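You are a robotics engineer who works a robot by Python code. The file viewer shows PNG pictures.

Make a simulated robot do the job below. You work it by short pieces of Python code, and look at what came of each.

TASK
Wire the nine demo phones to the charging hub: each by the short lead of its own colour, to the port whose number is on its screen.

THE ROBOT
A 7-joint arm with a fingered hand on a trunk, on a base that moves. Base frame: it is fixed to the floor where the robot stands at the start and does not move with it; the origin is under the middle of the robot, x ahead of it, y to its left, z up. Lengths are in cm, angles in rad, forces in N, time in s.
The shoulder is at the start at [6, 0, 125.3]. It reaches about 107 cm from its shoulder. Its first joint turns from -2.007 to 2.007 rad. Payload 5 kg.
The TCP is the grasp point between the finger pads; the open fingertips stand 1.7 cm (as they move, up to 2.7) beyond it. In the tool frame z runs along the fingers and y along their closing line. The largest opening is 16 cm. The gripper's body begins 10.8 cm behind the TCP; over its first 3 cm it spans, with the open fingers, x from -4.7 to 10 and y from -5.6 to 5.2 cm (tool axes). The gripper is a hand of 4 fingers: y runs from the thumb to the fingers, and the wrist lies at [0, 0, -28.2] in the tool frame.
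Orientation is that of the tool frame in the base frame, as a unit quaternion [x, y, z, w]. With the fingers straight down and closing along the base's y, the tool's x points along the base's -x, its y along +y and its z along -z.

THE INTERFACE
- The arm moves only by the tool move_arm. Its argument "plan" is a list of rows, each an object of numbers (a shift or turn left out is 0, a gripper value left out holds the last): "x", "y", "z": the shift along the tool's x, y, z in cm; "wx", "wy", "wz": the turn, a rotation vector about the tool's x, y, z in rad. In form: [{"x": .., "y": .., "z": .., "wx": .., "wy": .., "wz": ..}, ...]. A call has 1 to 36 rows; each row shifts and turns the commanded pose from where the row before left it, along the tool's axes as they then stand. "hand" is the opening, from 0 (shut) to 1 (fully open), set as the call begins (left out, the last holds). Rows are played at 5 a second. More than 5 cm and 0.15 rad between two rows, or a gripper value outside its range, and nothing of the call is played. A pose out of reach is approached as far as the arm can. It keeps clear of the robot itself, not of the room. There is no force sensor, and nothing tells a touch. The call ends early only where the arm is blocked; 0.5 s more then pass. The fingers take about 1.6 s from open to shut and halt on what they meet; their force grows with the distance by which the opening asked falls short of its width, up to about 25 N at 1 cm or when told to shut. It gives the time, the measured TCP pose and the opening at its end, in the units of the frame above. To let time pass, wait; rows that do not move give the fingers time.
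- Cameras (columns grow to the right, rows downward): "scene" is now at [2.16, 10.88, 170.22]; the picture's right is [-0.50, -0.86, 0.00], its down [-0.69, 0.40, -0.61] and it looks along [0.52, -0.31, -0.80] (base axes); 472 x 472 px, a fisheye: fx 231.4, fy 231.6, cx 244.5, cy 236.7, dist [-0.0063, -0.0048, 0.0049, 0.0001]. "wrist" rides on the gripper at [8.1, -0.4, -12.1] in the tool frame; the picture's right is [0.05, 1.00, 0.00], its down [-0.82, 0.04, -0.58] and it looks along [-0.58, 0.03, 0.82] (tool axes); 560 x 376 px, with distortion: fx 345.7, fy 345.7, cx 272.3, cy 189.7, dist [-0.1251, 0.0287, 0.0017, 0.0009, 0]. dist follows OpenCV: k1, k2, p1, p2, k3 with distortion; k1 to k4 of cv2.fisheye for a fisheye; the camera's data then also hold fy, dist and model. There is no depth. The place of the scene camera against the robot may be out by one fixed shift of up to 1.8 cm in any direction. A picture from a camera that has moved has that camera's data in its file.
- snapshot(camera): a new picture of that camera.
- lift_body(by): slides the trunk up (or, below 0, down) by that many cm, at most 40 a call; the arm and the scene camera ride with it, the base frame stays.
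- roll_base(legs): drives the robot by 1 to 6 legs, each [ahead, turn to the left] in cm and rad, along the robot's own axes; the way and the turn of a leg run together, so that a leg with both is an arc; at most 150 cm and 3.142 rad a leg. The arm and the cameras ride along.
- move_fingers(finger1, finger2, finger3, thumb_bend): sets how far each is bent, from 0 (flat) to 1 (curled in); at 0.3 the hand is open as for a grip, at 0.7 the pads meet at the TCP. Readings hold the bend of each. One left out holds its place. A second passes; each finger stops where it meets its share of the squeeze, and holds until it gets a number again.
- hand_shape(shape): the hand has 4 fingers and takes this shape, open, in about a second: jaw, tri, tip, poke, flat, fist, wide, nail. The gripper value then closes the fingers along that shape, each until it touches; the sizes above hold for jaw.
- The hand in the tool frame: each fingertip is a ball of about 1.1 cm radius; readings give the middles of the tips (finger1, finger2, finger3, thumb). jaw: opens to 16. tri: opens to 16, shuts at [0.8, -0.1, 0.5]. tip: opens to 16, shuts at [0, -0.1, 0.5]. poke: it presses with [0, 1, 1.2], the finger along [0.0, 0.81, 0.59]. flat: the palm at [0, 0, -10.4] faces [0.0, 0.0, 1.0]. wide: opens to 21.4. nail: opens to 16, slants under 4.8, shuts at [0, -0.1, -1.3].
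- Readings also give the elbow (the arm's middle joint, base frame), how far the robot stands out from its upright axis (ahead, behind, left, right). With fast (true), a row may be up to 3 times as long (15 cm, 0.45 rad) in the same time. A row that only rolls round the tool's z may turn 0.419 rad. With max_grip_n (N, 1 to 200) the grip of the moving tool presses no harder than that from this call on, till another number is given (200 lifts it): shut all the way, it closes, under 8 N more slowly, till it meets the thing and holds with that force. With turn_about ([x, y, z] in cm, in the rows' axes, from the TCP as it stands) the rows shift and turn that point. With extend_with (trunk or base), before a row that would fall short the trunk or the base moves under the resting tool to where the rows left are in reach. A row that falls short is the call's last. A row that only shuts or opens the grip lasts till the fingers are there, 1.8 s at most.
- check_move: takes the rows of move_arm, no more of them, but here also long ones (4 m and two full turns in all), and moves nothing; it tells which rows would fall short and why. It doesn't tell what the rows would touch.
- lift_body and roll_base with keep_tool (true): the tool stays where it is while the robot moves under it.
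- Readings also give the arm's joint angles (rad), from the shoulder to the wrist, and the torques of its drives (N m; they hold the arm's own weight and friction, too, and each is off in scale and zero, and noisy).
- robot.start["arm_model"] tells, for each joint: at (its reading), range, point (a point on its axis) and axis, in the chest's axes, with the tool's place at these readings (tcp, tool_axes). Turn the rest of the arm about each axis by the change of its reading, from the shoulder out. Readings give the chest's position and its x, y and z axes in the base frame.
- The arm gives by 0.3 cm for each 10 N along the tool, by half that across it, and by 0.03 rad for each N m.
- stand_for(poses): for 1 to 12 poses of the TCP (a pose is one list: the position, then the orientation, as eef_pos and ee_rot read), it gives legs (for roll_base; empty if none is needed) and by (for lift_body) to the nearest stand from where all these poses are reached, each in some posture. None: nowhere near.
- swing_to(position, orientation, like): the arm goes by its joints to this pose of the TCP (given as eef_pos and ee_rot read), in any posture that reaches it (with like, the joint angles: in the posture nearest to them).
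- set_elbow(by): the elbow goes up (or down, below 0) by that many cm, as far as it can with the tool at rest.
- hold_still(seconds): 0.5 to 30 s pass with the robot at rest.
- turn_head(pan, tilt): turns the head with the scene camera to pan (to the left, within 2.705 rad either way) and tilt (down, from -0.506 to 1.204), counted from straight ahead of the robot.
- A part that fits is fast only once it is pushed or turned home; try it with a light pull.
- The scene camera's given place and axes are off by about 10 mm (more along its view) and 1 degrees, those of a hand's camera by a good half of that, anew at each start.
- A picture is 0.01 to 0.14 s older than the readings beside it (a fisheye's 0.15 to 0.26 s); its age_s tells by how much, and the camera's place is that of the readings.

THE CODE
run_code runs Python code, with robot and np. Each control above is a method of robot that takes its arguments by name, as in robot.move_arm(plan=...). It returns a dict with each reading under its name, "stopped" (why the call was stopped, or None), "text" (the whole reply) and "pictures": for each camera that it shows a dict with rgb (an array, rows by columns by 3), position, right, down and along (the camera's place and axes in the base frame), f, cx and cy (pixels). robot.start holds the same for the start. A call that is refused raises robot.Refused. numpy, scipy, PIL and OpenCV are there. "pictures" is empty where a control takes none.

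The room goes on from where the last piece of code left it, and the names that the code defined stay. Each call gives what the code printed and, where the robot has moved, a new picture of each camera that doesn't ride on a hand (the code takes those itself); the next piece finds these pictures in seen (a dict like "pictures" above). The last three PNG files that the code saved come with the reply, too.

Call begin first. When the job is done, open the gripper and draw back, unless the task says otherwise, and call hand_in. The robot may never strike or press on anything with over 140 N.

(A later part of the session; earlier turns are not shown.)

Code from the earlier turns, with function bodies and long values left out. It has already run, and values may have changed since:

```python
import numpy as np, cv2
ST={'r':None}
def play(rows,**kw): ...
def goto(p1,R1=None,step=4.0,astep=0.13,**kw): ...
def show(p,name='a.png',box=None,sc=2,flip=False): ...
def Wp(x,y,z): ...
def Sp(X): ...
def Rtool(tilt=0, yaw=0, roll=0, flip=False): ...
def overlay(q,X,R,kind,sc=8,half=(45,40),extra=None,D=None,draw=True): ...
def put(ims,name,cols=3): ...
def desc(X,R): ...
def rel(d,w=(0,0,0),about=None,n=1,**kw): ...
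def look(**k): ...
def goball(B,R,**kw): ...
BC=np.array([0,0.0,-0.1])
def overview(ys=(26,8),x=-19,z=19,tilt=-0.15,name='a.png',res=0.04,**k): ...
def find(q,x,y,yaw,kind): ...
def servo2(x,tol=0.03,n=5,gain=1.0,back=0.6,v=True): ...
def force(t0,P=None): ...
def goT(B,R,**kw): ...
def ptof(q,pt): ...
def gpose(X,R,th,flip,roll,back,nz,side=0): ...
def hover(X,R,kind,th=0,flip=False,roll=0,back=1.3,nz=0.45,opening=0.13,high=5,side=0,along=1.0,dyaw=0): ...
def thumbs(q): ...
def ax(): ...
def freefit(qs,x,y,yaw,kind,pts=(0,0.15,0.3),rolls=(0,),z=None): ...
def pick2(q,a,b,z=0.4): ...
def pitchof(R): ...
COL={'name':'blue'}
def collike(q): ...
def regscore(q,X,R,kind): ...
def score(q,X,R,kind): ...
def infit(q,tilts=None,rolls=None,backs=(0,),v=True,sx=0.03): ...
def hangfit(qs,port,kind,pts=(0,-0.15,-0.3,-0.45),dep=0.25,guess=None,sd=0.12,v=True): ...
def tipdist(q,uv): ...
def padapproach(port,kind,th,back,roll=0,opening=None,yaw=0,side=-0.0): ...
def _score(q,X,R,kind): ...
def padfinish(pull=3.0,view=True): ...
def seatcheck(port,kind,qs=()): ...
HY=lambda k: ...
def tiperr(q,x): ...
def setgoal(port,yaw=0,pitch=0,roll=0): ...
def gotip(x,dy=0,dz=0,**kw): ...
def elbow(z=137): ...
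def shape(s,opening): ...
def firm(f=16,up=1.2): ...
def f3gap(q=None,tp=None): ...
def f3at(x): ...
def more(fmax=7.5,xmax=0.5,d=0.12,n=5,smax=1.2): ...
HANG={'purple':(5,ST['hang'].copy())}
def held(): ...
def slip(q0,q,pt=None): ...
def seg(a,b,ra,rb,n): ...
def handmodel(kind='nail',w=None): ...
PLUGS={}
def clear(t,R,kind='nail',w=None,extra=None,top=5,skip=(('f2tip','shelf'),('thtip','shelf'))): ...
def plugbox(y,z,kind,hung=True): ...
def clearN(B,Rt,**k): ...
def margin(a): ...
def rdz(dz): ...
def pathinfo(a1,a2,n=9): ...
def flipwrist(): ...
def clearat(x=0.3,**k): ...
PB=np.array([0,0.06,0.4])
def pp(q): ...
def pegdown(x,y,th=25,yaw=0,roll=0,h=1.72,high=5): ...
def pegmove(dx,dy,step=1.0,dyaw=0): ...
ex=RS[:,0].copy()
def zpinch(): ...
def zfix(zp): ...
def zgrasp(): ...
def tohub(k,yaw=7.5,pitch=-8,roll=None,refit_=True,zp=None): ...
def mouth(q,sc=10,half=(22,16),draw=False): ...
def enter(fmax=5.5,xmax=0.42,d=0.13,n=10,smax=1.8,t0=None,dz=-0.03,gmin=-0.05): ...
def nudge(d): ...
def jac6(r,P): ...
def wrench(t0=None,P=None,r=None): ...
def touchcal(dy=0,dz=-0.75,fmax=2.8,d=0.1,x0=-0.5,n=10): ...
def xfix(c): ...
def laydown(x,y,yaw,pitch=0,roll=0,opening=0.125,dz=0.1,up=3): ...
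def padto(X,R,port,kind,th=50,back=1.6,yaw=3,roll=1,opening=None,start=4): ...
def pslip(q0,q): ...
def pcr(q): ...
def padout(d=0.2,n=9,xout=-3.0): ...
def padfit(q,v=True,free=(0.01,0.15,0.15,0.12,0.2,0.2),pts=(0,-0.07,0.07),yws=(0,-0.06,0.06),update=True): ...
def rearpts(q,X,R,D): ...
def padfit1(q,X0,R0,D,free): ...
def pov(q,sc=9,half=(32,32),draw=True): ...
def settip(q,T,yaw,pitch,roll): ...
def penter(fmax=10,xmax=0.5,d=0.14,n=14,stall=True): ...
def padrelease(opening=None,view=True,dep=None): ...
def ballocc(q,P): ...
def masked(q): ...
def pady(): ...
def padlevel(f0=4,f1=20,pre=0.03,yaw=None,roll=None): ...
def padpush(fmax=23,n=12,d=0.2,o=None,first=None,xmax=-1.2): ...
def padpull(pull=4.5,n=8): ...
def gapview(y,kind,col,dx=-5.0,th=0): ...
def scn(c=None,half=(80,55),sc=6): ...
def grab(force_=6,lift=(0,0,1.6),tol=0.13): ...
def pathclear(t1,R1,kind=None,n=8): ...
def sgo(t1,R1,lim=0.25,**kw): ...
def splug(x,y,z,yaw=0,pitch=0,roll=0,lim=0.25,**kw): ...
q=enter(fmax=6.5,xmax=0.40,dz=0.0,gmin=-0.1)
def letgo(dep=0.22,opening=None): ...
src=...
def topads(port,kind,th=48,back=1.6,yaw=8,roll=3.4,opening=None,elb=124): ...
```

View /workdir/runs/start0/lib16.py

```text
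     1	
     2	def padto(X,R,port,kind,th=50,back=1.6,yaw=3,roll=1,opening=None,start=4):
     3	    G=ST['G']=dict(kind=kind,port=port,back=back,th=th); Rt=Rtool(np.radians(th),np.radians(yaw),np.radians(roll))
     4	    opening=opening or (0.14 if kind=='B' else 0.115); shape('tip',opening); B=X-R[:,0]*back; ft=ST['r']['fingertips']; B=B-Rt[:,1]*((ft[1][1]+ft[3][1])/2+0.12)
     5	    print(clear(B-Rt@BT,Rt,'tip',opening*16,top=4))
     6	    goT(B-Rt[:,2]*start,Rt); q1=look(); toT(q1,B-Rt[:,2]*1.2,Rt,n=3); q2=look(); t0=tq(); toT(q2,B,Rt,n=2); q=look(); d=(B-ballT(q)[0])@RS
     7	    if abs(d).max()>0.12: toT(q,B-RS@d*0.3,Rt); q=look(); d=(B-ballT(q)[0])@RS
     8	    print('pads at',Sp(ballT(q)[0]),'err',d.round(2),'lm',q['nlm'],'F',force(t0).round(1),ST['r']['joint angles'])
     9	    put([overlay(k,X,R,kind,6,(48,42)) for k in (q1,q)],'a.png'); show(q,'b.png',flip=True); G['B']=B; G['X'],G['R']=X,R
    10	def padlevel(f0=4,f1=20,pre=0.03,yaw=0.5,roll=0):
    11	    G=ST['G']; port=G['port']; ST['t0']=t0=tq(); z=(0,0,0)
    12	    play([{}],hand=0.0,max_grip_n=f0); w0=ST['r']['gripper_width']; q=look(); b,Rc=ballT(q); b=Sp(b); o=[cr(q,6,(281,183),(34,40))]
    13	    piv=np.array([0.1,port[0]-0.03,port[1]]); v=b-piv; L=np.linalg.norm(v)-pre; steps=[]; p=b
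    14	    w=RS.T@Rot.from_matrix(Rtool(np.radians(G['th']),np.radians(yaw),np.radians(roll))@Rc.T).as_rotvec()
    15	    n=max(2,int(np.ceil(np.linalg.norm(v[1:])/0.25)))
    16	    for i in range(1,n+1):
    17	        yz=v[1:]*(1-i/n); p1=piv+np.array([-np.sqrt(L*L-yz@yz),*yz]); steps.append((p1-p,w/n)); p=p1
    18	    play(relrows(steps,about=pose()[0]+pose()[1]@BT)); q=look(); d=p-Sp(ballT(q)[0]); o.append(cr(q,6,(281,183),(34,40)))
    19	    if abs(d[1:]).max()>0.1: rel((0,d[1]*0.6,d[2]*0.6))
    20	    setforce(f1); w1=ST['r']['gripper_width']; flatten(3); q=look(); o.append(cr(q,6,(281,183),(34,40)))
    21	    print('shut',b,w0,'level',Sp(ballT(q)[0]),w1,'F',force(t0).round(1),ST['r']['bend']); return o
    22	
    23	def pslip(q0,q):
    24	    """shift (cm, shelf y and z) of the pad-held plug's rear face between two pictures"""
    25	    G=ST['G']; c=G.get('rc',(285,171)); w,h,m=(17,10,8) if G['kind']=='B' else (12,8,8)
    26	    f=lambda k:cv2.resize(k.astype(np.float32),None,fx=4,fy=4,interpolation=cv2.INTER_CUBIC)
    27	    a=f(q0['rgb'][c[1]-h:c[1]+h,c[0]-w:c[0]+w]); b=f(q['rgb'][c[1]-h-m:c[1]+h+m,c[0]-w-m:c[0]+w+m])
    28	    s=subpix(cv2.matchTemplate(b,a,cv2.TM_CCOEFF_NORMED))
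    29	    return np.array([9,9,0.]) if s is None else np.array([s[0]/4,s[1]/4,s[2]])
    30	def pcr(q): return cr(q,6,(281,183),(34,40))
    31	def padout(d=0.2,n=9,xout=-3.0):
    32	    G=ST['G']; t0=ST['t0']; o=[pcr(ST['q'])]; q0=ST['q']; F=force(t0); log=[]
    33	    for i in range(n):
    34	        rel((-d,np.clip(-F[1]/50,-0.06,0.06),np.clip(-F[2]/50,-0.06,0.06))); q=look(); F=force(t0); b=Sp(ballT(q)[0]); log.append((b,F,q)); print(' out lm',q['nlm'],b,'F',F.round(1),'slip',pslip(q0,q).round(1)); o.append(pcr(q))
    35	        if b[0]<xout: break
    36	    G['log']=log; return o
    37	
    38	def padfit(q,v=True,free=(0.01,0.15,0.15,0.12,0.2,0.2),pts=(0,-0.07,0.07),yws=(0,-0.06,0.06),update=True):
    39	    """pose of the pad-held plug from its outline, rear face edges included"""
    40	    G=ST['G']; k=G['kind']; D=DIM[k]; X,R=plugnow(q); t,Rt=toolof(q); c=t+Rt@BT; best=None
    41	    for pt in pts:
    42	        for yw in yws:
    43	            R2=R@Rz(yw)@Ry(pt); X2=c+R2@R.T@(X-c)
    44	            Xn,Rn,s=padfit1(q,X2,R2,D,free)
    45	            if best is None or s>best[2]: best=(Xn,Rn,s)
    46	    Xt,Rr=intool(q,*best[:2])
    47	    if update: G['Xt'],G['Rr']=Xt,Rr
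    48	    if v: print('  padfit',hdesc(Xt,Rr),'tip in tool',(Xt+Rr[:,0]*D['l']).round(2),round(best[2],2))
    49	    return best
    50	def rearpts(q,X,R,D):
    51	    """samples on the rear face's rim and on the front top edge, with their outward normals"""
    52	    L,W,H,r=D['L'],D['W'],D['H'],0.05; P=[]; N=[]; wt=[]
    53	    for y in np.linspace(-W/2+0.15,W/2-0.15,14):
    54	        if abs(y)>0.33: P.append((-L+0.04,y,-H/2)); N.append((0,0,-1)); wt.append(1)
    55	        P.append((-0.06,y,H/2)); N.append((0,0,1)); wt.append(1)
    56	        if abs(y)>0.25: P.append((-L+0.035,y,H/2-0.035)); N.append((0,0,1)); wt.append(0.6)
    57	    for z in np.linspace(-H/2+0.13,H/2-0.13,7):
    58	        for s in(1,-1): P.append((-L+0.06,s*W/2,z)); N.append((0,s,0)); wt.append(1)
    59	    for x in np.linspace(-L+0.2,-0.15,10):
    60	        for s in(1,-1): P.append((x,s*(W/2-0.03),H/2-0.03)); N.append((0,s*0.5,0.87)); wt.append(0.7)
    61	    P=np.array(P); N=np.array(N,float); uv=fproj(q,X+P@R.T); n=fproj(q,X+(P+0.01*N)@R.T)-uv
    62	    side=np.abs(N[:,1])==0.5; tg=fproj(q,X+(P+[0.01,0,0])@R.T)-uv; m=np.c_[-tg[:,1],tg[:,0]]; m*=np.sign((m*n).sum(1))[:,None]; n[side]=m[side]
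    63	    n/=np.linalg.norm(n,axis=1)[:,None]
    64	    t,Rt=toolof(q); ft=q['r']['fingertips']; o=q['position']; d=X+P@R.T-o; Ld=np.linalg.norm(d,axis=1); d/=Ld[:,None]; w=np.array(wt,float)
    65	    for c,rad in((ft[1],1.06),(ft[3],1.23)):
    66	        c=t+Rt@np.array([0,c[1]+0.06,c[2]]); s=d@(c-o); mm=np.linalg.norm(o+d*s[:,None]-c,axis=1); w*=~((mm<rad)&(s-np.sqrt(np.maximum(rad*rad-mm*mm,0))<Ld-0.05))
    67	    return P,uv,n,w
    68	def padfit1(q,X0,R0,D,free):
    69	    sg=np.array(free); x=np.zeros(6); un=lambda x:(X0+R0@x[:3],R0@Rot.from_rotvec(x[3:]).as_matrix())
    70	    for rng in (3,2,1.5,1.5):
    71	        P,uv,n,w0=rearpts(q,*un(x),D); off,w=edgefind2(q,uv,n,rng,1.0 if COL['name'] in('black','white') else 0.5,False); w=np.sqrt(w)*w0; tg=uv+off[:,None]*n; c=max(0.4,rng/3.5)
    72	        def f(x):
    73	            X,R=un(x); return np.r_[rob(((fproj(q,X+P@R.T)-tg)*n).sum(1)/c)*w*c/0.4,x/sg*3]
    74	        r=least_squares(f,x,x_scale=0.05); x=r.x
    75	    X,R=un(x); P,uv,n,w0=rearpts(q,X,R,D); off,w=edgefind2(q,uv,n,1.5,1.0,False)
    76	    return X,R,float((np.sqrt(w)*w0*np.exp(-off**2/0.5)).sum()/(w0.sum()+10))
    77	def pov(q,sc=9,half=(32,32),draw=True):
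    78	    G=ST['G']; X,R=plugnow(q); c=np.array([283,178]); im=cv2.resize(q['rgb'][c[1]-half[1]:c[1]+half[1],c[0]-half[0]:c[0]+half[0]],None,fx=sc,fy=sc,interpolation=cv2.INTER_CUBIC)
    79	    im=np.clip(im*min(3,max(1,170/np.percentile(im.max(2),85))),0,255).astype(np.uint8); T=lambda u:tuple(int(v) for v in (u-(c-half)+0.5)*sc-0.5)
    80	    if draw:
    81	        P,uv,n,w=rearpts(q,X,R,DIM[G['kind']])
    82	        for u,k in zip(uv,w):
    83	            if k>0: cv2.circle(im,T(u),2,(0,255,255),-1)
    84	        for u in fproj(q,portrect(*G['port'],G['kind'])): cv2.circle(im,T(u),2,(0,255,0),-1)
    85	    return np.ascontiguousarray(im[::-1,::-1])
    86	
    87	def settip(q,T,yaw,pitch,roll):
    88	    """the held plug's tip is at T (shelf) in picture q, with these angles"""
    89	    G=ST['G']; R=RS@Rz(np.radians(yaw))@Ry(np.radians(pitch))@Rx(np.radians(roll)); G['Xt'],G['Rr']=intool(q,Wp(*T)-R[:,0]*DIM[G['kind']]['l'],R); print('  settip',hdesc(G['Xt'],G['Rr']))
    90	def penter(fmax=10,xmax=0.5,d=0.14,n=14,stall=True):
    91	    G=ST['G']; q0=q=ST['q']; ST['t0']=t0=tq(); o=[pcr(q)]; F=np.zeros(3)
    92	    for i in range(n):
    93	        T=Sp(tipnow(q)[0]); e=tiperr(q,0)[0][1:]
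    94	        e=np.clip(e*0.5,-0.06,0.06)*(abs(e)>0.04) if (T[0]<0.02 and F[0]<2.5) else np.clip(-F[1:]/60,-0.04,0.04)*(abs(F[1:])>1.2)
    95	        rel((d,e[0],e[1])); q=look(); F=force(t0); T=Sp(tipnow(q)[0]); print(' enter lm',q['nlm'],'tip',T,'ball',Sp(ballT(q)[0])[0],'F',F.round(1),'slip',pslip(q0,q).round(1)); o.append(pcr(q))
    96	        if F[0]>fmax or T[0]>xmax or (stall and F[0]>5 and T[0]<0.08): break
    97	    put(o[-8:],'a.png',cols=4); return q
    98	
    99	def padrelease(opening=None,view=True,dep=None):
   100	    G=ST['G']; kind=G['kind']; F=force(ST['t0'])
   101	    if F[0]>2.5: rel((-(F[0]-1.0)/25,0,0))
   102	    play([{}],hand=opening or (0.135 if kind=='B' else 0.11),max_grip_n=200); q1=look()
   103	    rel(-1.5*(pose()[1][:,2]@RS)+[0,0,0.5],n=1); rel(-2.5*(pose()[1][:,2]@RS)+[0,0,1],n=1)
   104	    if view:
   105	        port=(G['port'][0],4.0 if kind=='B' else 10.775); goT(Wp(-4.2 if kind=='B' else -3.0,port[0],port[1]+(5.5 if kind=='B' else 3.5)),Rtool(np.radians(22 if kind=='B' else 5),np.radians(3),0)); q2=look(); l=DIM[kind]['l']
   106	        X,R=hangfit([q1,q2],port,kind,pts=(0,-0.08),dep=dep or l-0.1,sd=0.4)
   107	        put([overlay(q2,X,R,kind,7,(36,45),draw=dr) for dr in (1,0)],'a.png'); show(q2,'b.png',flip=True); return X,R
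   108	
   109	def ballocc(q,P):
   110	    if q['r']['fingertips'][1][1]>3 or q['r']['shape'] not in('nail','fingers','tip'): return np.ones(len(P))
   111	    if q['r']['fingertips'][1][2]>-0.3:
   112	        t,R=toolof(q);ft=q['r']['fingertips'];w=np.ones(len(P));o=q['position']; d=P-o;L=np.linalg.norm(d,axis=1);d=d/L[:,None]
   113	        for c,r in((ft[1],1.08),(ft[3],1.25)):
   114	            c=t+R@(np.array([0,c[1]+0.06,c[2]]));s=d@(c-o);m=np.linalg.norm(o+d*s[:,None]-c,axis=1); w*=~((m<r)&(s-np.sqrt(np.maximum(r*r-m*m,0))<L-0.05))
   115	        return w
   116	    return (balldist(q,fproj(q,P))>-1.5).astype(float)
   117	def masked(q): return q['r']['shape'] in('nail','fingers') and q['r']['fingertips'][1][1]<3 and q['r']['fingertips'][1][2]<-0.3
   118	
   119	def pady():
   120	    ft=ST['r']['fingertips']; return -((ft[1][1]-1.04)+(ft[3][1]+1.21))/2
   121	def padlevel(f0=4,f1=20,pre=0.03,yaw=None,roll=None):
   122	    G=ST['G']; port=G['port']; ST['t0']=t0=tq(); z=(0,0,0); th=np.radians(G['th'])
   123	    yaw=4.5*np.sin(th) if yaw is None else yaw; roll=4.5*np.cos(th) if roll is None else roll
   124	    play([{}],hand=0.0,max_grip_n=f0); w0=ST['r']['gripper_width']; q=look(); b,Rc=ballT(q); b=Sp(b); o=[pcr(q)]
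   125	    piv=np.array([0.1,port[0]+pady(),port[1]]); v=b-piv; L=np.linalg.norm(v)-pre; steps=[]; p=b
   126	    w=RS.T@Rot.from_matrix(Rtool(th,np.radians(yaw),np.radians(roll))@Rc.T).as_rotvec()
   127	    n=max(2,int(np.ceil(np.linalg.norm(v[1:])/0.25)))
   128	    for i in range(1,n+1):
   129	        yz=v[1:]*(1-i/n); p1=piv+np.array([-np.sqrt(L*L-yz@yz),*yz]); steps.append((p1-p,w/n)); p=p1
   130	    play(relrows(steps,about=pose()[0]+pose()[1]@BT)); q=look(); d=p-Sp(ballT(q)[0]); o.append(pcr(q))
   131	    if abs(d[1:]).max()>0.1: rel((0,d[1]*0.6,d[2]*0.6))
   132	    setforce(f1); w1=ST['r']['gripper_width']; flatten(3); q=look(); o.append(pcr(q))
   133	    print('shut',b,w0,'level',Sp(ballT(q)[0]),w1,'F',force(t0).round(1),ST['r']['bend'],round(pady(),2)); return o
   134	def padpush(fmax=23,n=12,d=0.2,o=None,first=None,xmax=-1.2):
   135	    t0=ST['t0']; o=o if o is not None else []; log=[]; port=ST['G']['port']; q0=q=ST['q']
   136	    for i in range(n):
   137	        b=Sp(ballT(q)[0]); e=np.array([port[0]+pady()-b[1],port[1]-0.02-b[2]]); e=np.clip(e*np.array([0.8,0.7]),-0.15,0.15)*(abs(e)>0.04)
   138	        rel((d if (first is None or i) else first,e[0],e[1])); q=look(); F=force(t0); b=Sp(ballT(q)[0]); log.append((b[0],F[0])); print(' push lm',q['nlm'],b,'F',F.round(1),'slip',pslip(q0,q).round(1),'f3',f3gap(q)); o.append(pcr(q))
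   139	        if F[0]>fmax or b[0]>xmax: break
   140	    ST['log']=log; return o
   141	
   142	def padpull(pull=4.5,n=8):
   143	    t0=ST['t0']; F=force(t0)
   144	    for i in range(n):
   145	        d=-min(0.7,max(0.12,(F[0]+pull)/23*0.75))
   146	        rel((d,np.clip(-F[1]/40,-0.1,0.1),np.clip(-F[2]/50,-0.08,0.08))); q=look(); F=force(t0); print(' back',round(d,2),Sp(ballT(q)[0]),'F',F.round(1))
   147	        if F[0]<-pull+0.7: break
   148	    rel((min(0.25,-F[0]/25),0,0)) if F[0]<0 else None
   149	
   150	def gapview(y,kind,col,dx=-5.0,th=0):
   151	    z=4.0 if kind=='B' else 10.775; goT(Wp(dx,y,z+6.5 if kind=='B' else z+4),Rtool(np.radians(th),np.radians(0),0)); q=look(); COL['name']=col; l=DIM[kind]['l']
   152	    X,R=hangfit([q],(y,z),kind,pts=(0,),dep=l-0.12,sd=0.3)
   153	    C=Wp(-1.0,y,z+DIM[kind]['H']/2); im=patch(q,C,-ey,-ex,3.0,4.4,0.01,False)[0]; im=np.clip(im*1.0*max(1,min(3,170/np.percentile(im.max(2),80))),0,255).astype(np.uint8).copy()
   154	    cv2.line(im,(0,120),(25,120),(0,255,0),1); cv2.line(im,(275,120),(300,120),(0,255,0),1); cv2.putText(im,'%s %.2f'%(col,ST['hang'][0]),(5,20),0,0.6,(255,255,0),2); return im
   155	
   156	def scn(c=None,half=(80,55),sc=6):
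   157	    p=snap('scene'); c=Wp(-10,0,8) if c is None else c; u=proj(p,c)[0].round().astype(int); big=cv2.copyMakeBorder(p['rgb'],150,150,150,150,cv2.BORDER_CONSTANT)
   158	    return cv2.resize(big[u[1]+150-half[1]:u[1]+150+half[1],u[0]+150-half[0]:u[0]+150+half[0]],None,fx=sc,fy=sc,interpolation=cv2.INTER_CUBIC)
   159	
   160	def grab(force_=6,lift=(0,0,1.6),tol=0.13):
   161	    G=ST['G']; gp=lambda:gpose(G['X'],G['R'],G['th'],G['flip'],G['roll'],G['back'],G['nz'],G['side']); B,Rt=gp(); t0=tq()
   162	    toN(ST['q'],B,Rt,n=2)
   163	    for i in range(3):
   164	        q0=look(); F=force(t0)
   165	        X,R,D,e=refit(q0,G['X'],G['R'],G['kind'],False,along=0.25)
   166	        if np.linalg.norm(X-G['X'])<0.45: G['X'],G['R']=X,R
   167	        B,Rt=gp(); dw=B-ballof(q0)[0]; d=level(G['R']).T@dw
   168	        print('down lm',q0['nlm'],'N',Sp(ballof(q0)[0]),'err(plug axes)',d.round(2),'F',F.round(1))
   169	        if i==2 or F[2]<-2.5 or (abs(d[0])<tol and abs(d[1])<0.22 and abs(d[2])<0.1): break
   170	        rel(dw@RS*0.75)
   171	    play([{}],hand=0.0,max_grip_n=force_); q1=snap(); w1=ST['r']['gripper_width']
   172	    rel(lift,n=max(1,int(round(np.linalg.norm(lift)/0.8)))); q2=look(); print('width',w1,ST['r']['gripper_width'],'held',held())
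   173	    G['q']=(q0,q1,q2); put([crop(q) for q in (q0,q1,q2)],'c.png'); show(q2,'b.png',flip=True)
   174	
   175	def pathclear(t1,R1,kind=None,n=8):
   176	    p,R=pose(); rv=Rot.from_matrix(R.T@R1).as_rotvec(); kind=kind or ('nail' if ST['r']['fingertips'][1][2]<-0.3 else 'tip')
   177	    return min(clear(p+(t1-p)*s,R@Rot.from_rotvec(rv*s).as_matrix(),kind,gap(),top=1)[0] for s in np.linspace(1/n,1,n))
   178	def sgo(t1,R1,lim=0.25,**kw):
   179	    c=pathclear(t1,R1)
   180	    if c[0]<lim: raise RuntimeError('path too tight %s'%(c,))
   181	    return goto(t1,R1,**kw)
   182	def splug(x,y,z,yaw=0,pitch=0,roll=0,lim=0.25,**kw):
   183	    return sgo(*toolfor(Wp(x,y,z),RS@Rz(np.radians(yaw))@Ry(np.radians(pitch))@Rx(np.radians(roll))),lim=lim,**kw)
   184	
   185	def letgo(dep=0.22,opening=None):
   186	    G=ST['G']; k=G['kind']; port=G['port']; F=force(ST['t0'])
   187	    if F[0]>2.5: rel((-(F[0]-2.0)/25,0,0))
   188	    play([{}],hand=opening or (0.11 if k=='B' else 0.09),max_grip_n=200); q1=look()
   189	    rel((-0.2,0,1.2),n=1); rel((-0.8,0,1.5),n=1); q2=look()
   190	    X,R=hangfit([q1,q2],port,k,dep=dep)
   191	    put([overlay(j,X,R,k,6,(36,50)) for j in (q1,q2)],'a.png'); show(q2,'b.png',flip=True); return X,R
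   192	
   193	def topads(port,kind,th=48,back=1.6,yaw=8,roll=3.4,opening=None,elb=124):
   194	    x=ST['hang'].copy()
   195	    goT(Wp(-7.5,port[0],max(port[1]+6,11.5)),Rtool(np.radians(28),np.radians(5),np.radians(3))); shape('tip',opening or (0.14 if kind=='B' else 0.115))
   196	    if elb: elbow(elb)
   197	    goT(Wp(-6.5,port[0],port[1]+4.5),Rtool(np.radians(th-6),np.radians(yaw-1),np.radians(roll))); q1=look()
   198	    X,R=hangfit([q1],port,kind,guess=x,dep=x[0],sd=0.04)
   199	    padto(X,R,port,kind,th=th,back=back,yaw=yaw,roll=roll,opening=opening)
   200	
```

View /workdir/runs/start0/lib3.py

```text
     1	
     2	from scipy.spatial import ConvexHull
     3	from scipy.ndimage import map_coordinates, gaussian_filter
     4	from scipy.optimize import least_squares
     5	DIM={'B':dict(L=2.15,W=1.55,H=0.8,r=0.12,l=1.0,w=1.2,h=0.45,rm=0.04),'S':dict(L=1.8,W=1.05,H=0.6,r=0.12,l=0.65,w=0.82,h=0.26,rm=0.08)}
     6	_d=np.array([[i,j,k] for i in(-1,0,1) for j in(-1,0,1) for k in(-1,0,1) if (i,j,k)!=(0,0,0)],float);_d/=np.linalg.norm(_d,axis=1)[:,None]
     7	_c=np.array([[i,j,k] for i in(-1,1) for j in(-1,1) for k in(-1,1)],float)
     8	def rbox(c,hs,r): return (np.array(c)+(_c*(np.array(hs)-r))[:,None]+r*_d[None]).reshape(-1,3)
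     9	def parts(D): return rbox([-D['L']/2,0,0],[D['L']/2,D['W']/2,D['H']/2],D['r']),rbox([D['l']/2-0.1,0,0],[D['l']/2+0.1,D['w']/2,D['h']/2],D['rm'])
    10	def hitbox(o,d,c,hs):
    11	    with np.errstate(divide='ignore',invalid='ignore'):
    12	        t1=(c-hs-o)/d;t2=(c+hs-o)/d
    13	    a=np.minimum(t1,t2).max(1);b=np.maximum(t1,t2).min(1)
    14	    return np.where(a<b,a,np.inf)
    15	def contour(q,X,R,D,sp=1.2):
    16	    """silhouette samples: (part, i, j, t) on hull edges, visible only"""
    17	    out=[];P=parts(D);o=R.T@(q['position']-X)
    18	    for k,M in enumerate(P):
    19	        uv=fproj(q,X+M@R.T);h=ConvexHull(uv).vertices;acc=0
    20	        for i,j in zip(h,np.roll(h,-1)):
    21	            l=np.linalg.norm(uv[j]-uv[i])
    22	            while acc<l:
    23	                t=acc/l;m=M[i]*(1-t)+M[j]*t;e=(uv[j]-uv[i])/l
    24	                out.append((k,i,j,t,e[1],-e[0],*m));acc+=sp
    25	            acc-=l
    26	    A=np.array(out);m=A[:,6:9];d=m-o
    27	    tb=hitbox(o,d,np.array([-D['L']/2,0,0]),np.array([D['L']/2,D['W']/2,D['H']/2])+0.0)
    28	    tm=hitbox(o,d,np.array([D['l']/2,0,0]),np.array([D['l']/2,D['w']/2,D['h']/2])+0.01)
    29	    tt=hitbox(o,d,np.array([-D['L']-1.5,0,0]),np.array([1.5,0.3,0.3]))
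    30	    vis=np.where(A[:,0]==0,tm>1,(tb>1)&(m[:,0]>0))&(tt>1)
    31	    return A[vis]
    32	def cpts(A,D):
    33	    P=parts(D);k=A[:,0].astype(int);i=A[:,1].astype(int);j=A[:,2].astype(int);t=A[:,3:4];PP=np.array(P)
    34	    return PP[k,i]*(1-t)+PP[k,j]*t
    35	def edgefind(q,uv,n,rng,wt=None):
    36	    im=q['rgb'].astype(float);s=np.arange(-rng-1,rng+1.01,0.25)
    37	    tg=np.c_[-n[:,1],n[:,0]];prof=0
    38	    for a in(-0.7,0,0.7):
    39	        p=uv[:,None]+s[None,:,None]*n[:,None]+a*tg[:,None]
    40	        prof=prof+np.stack([map_coordinates(im[...,c],[p[...,1],p[...,0]],order=1,mode='nearest') for c in range(3)],-1)/3
    41	    g=prof[:,4:]-prof[:,:-4];s2=s[2:-2]
    42	    lum=g.mean(-1,keepdims=True);ch=g-lum
    43	    G=np.sqrt(3*lum[...,0]**2*(wt if wt is not None else 1)+4*(ch**2).sum(-1))
    44	    from scipy.ndimage import gaussian_filter1d
    45	    G=gaussian_filter1d(G,1.2,axis=1)
    46	    sc=G*np.exp(-s2**2/2/(rng*1.0)**2);i=np.argmax(sc,1)
    47	    for _ in range(3):
    48	        r=np.arange(len(i));i=np.clip(i,1,len(s2)-2);i=i+(G[r,i+1]>G[r,i]).astype(int)-(G[r,i-1]>G[r,i]).astype(int)
    49	    i=np.clip(i,1,len(s2)-2);a,b,c=G[r,i-1],G[r,i],G[r,i+1]
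    50	    off=s2[i]+0.25*np.clip(0.5*(a-c)/(a-2*b+c-1e-9),-1,1)
    51	    return off,np.clip(b/EW,0,1)*(abs(off)<rng)
    52	def rob(e): return np.sign(e)*np.sqrt(np.log1p(e*e))
    53	def fitplug(qs,X,R,kind,free,prior=None,rngs=(4,3,2,1.5,1.5),wt=0.3,occ=None,dims=None):
    54	    """free: 6 sigmas (plug-frame shift, turn); 0 = fixed"""
    55	    X0,R0=X.copy(),R.copy();sg=np.array(free,float);idx=np.where(sg>0)[0];x=np.zeros(len(idx)+len(dims or []));D0=dict(DIM[kind])
    56	    def un(x):
    57	        v=np.zeros(6);v[idx]=x[:len(idx)];D=dict(D0)
    58	        for k,val in zip(dims or [],x[len(idx):]): D[k]+=val
    59	        return X0+R0@v[:3],R0@Rot.from_rotvec(v[3:]).as_matrix(),D
    60	    for rng in rngs:
    61	        X,R,D=un(x);ob=[]
    62	        for q in qs:
    63	            A=contour(q,X,R,D);uv=fproj(q,X+cpts(A,D)@R.T);n=A[:,4:6]
    64	            off,w=edgefind(q,uv,n,rng,np.where(A[:,0]==0,wt,1)[:,None])
    65	            if occ is not None: w=w*occ(q,X+cpts(A,D)@R.T)
    66	            ob.append((q,A,uv+off[:,None]*n,n,w))
    67	        def f(x):
    68	            X,R,D=un(x)
    69	            return np.concatenate([rob(((fproj(q,X+cpts(A,D)@R.T)-t)*n).sum(1)*w/0.4) for q,A,t,n,w in ob]+[x[:len(idx)]/sg[idx]*3,x[len(idx):]/0.1])
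    70	        r=least_squares(f,x,x_scale=0.05);x=r.x
    71	    X,R,D=un(x);e=r.fun[:-len(x)]*0.4
    72	    return X,R,D,float(np.median(abs(e[e!=0])))
    73	def overlay(q,X,R,kind,sc=8,half=(45,40),extra=None,D=None,draw=True):
    74	    D=D or DIM[kind];c=fproj(q,X+R@np.array([-0.5,0,0]))[0].round().astype(int)
    75	    big=cv2.copyMakeBorder(q['rgb'],100,100,100,100,cv2.BORDER_CONSTANT)
    76	    im=cv2.resize(big[c[1]+100-half[1]:c[1]+100+half[1],c[0]+100-half[0]:c[0]+100+half[0]],None,fx=sc,fy=sc,interpolation=cv2.INTER_CUBIC)
    77	    g=min(3.0,200/max(20,np.percentile(im.max(2),93))); im=np.clip(im.astype(np.float32)*max(1,g),0,255).astype(np.uint8)
    78	    T=lambda uv:((uv-(c-half)+0.5)*sc-0.5)
    79	    if draw:
    80	        A=contour(q,X,R,D,2.0)
    81	        for a,u in zip(A,T(fproj(q,X+cpts(A,D)@R.T))): cv2.circle(im,tuple(int(round(v)) for v in u),1,(0,255,255) if a[0]==0 else (255,0,255),-1)
    82	    for pl in (extra or []):
    83	        cv2.polylines(im,[T(fproj(q,pl)).round().astype(np.int32)],True,(0,255,0),1)
    84	    return np.ascontiguousarray(im[::-1,::-1])
    85	def put(ims,name,cols=3):
    86	    ims=list(ims)
    87	    while len(ims)%cols and len(ims)>cols: ims.append(ims[0]*0)
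    88	    Image.fromarray(np.vstack([np.hstack(ims[i:i+cols]) for i in range(0,len(ims),cols)])).save(name)
    89	def flatpose(x,y,yaw,kind): return Wp(x,y,DIM[kind]['H']/2),RS@Rz(yaw)
    90	def desc(X,R): 
    91	    a=Rot.from_matrix(RS.T@R).as_euler('ZYX',degrees=True); return 'pos %s yaw %.1f pitch(down+) %.1f roll %.1f'%(Sp(X),*a)
    92	
```

```python
import inspect
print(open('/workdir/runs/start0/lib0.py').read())
o=padlevel(); o=padpush(fmax=22,o=o)
put(o[-8:],'a.png',cols=4)
```

```text
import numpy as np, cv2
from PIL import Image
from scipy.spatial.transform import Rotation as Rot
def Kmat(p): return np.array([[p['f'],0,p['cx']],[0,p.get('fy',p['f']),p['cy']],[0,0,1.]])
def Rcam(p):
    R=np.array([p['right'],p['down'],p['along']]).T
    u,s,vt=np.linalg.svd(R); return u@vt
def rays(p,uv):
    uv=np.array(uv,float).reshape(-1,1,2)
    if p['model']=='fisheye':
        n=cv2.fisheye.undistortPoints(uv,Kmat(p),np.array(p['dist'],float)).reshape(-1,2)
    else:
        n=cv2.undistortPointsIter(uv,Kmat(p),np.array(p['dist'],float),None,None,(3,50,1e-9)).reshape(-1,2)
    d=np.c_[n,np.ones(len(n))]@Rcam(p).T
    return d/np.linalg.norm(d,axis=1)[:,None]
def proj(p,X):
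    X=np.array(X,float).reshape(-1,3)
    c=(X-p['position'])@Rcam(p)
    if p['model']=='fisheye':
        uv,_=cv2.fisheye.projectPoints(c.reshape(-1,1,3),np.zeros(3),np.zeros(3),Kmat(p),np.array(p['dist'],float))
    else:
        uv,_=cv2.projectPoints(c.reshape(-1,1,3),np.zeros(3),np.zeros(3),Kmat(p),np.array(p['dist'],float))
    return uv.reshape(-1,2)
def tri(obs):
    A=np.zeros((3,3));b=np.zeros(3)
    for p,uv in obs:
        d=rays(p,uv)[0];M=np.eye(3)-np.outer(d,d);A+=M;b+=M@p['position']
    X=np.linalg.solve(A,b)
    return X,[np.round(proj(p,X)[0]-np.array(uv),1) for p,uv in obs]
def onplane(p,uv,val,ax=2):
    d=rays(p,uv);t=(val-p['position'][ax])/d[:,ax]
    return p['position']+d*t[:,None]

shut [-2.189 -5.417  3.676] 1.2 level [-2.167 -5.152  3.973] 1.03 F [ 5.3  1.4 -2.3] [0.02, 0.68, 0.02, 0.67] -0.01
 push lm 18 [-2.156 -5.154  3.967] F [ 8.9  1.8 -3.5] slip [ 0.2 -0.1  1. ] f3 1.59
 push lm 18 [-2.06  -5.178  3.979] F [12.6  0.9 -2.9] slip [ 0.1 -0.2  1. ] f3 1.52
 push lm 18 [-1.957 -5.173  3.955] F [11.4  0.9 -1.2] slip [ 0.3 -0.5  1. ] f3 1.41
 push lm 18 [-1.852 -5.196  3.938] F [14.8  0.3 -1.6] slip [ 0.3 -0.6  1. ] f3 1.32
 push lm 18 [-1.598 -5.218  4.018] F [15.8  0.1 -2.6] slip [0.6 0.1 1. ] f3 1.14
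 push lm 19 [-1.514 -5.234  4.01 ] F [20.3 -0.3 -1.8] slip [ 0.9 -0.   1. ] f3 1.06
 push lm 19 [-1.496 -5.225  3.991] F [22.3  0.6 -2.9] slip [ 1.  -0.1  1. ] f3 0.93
at 1411 s; pictures: scene, a.png
```

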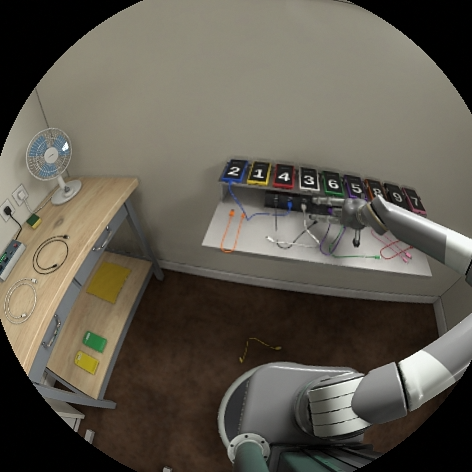

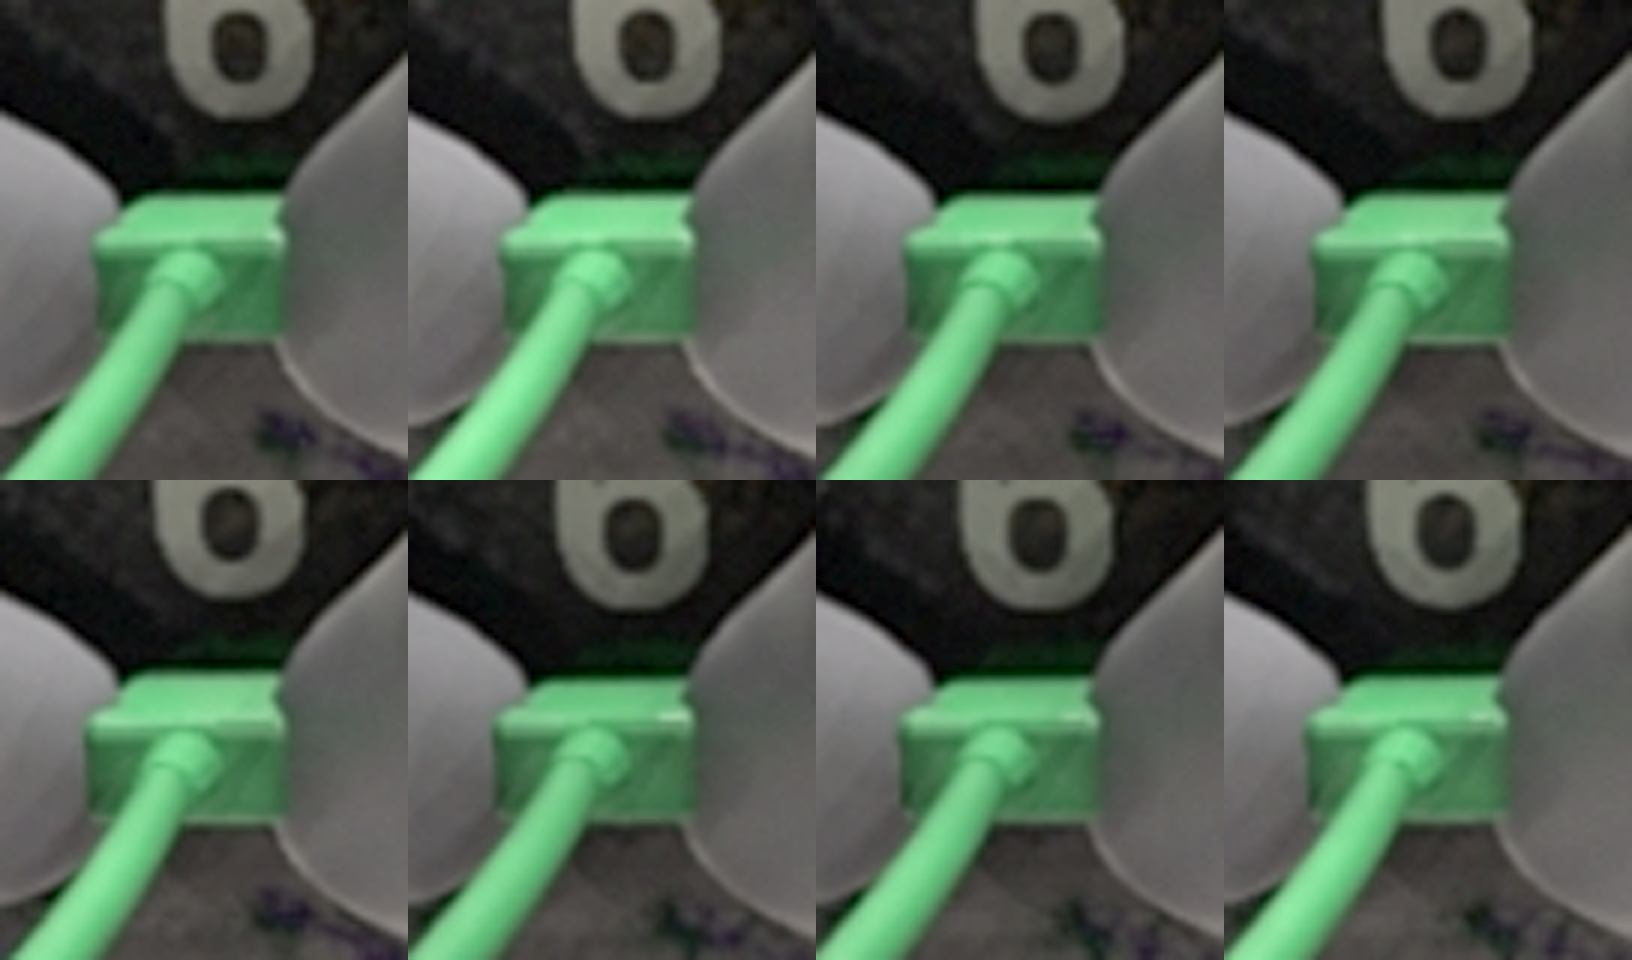

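```python
padpull(); padrelease(); PLUGS['H6']=plugbox(HY(6),4,'B',False)
print(PLUGS)
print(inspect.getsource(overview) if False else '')
import shutil; shutil.copy('a.png','c.png')
goT(Wp(-10,-10,16),Rtool(np.radians(10),0,0))
qs=overview(ys=(-12,-30),name='a.png',res=0.04)
```

```text
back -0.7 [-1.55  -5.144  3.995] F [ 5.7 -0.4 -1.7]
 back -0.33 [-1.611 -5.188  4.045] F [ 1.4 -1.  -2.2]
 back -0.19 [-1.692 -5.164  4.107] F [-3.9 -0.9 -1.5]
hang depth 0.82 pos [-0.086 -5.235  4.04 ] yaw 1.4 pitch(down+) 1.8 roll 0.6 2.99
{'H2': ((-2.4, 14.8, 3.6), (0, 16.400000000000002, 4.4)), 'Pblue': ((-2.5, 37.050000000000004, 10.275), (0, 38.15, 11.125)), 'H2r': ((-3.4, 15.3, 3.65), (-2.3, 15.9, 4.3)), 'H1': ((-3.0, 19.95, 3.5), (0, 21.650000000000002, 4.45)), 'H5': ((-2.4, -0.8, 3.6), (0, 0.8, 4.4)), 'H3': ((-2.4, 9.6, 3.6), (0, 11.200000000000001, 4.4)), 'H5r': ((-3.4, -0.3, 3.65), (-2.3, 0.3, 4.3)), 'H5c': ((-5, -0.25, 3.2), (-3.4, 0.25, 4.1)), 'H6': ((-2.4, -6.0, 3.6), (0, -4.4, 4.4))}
at 1426 s; pictures: scene, b.png, c.png, a.png
```

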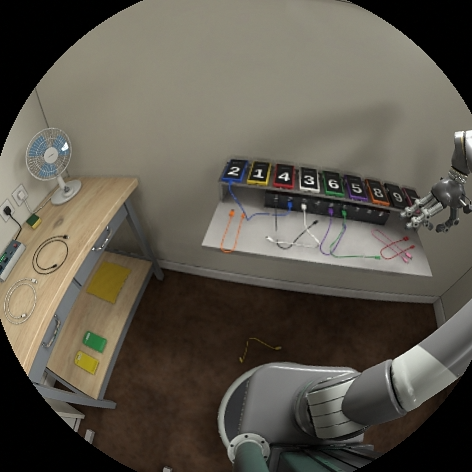

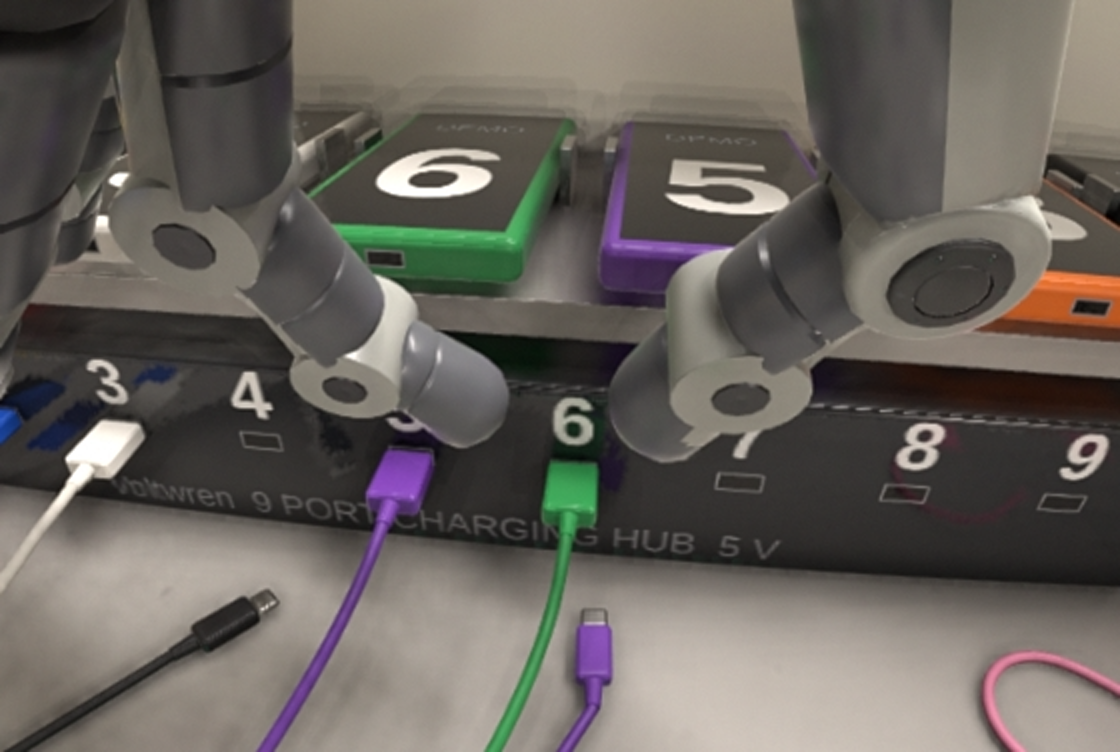

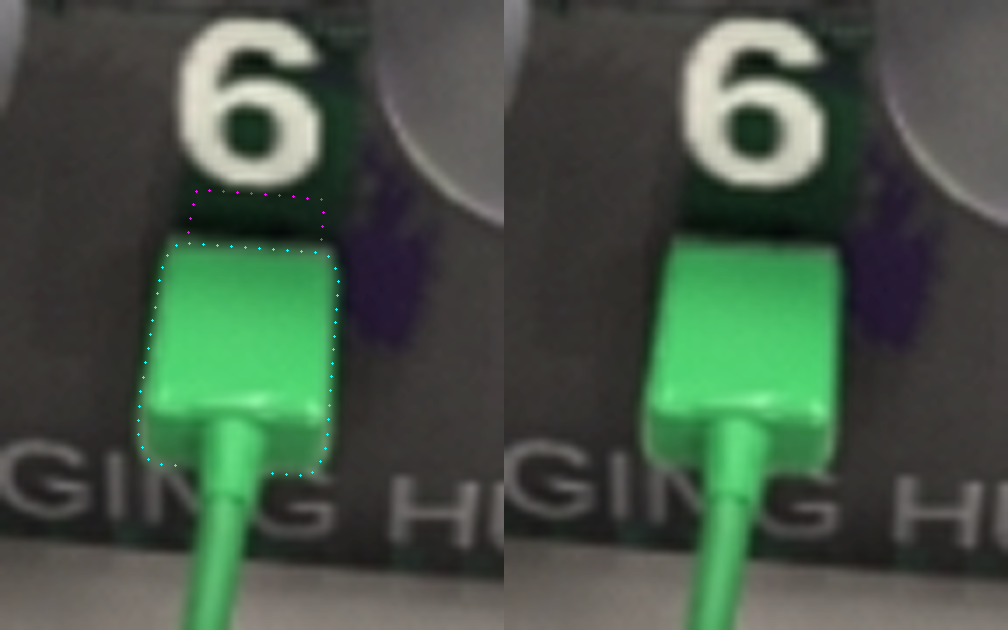

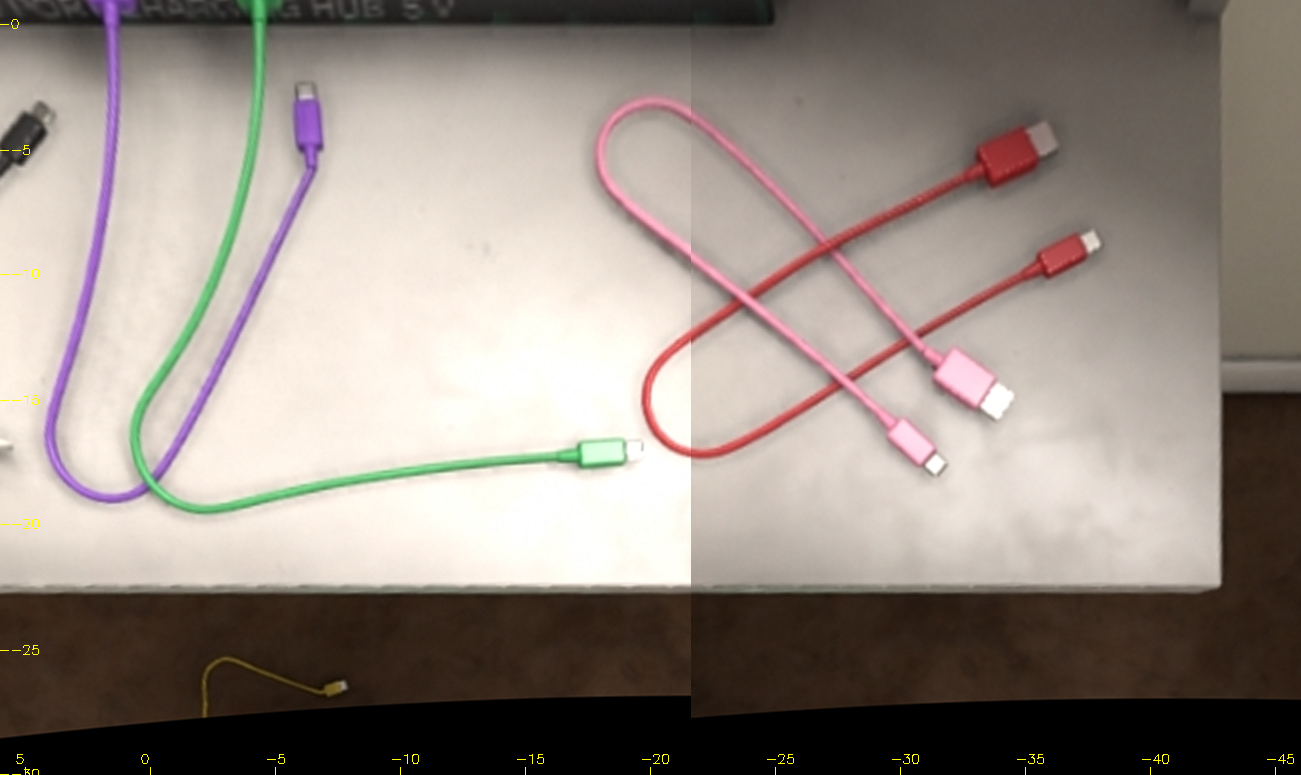

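```python
PLUGS['H6r']=((-3.4,-5.5,3.65),(-2.3,-4.9,4.3))
COL['name']='pink'; q=qs[-1] if isinstance(qs,list) else look()
X,R=find(q,-14.7,-33.3,-125,'B'); print(desc(X,R))
ST['G']=dict(kind='B'); B,Rt=gpose(X,R,14,False,0.8,1.65,0.52); print(clearN(B,Rt))
for nm in('f1','f3'): print(nm,Sp(B-Rt@BC+Rt@handmodel()[nm][0,:3]))
shape('nail',0.115)
goball(B+[0,0,12]-ex*2,Rtool(np.radians(10),np.radians(-60),0)); print(ST['r']['joint angles'])
goball(B+[0,0,9],Rt); print(ST['r']['joint angles'],ST['r']['elbow'])
X,R=hover(X,R,'B',th=14,roll=0.8,back=1.65,nz=0.52,opening=0.115,high=4.5)
```

```text
found pos [-14.837 -33.447   0.399] yaw -124.7 pitch(down+) -3.0 roll -0.0 3.69
pos [-14.837 -33.447   0.399] yaw -124.7 pitch(down+) -3.0 roll -0.0
[(0.23, 'f1', 'shelf'), (1.12, 'th', 'shelf'), (1.28, 'f2', 'shelf'), (1.68, 'f3', 'shelf'), (2.89, 'palm', 'phones')]
f1 [ -1.868 -36.482   1.277]
f3 [ -5.198 -41.257   2.729]
goto err [0.28 0.16 0.36] 0.004
[1.415, 0.733, 1.349, 1.518, -1.36, 1.644, -1.018]
[1.098, 0.761, 1.049, 1.342, -1.45, 1.843, -0.005] [29.6, -33.93, 125.08]
far  pos [-14.9   -33.683   0.366] yaw -123.5 pitch(down+) 6.2 roll 0.3 5.56
near pos [-14.966 -33.528   0.374] yaw -123.9 pitch(down+) 5.8 roll 0.0 5.34
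hover lm 0 N [-14.075 -32.195   1.415] tq [-24.95, 7.44, -8.66, -0.28, -0.04, -0.08] f2 [1.99, -1.18] th [-2.18, -1.37] idle [12.49, -1.51] [12.32, -1.29] w 1.91
at 1433 s; pictures: scene, a.png, b.png
```

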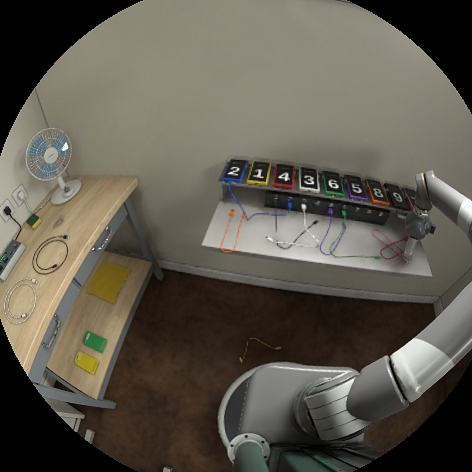

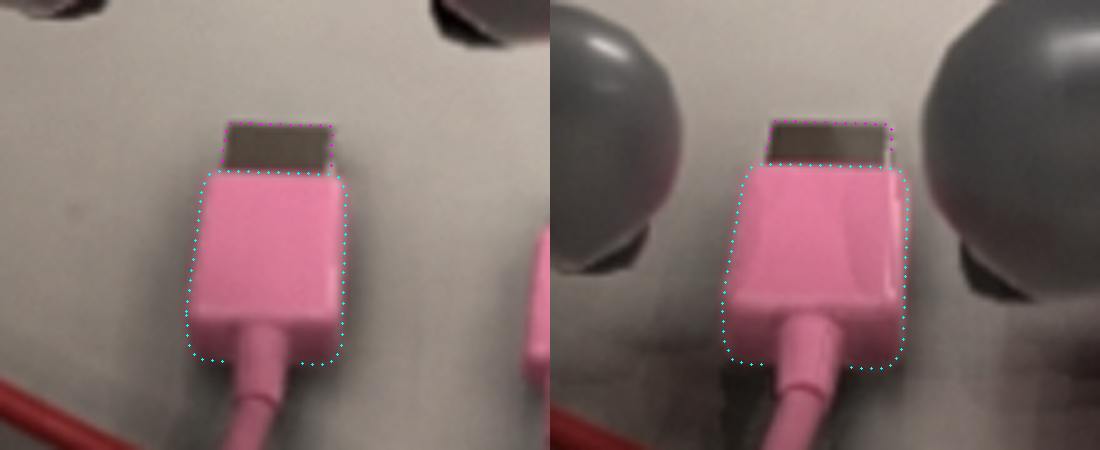

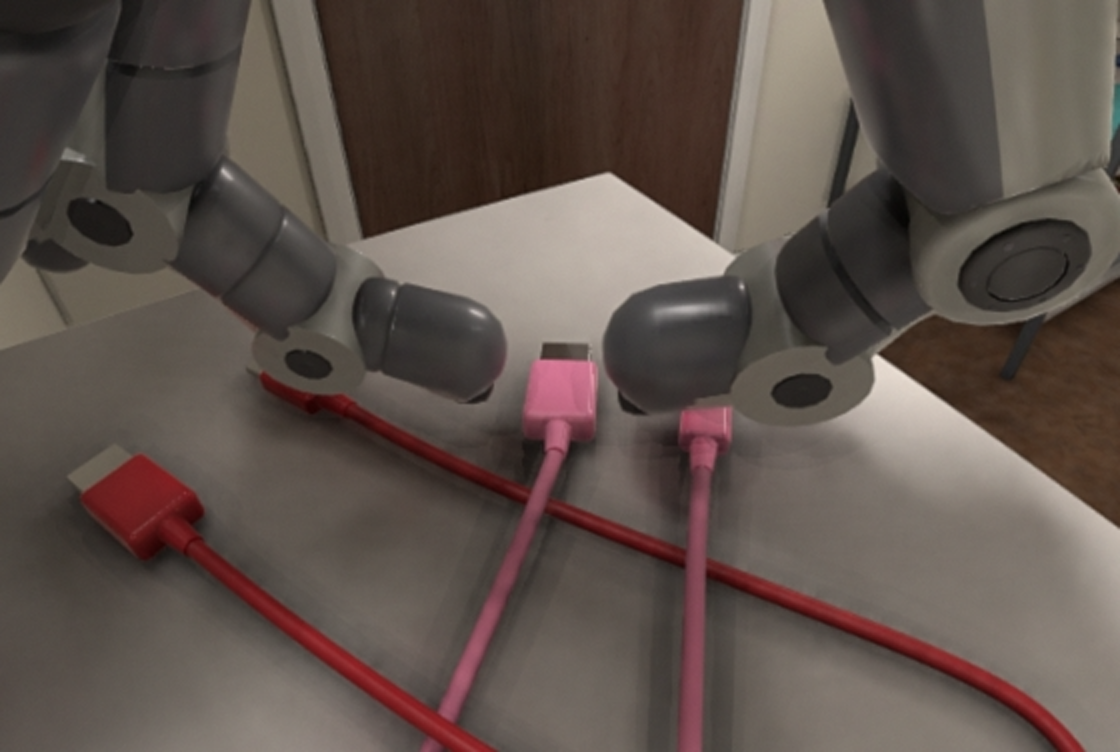

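```python
Xp,Rp=X.copy(),R.copy()
rel((0,0,7),n=2)
goto(Wp(-15,-30,10),Rtool(np.radians(20),np.radians(-10),0))
q=pegdown(-14.4,-29.9,th=20,yaw=-10,h=1.78,high=0)
show(q,'a.png',flip=True)
```

```text
peg 0 [-14.457 -29.827   2.003] [-0.8 -0.   1.3]
 peg 0 [-14.344 -29.964   1.871] [-0.6  0.5  0.9]
at 1442 s; pictures: scene, a.png
```

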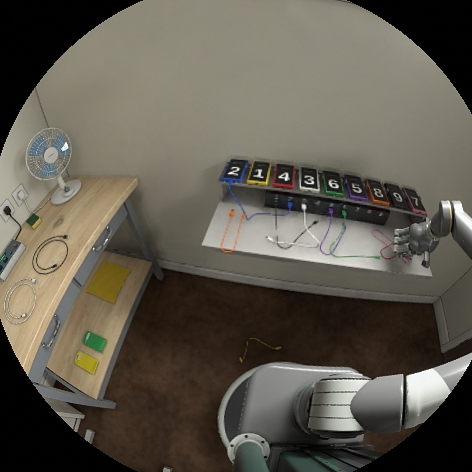

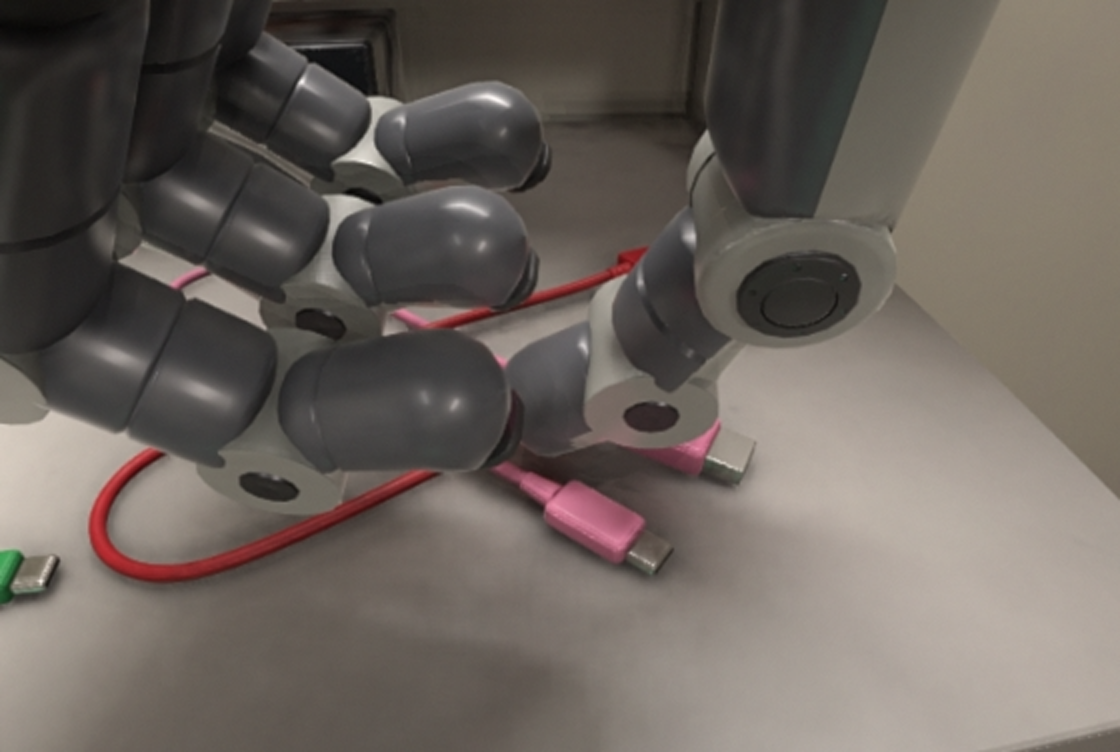

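```python
rel((0,0,-0.12)); q=look(); print(ptof(q,PB),force(ST['t0']).round(1))
q=pegmove(-1.7,1.2); show(q,'a.png',flip=True)
q=pegmove(-1.0,0.9); show(q,'b.png',flip=True)
```

```text
[-14.368 -30.002   1.815] [-0.2  0.3  0.3]
 peg 0 [-16.077 -28.785   1.632] [-1.1  0.3  0.8]
 peg 0 [-17.044 -27.917   1.74 ] [-0.2  0.3 -0.4]
at 1445 s; pictures: scene, a.png, b.png
```

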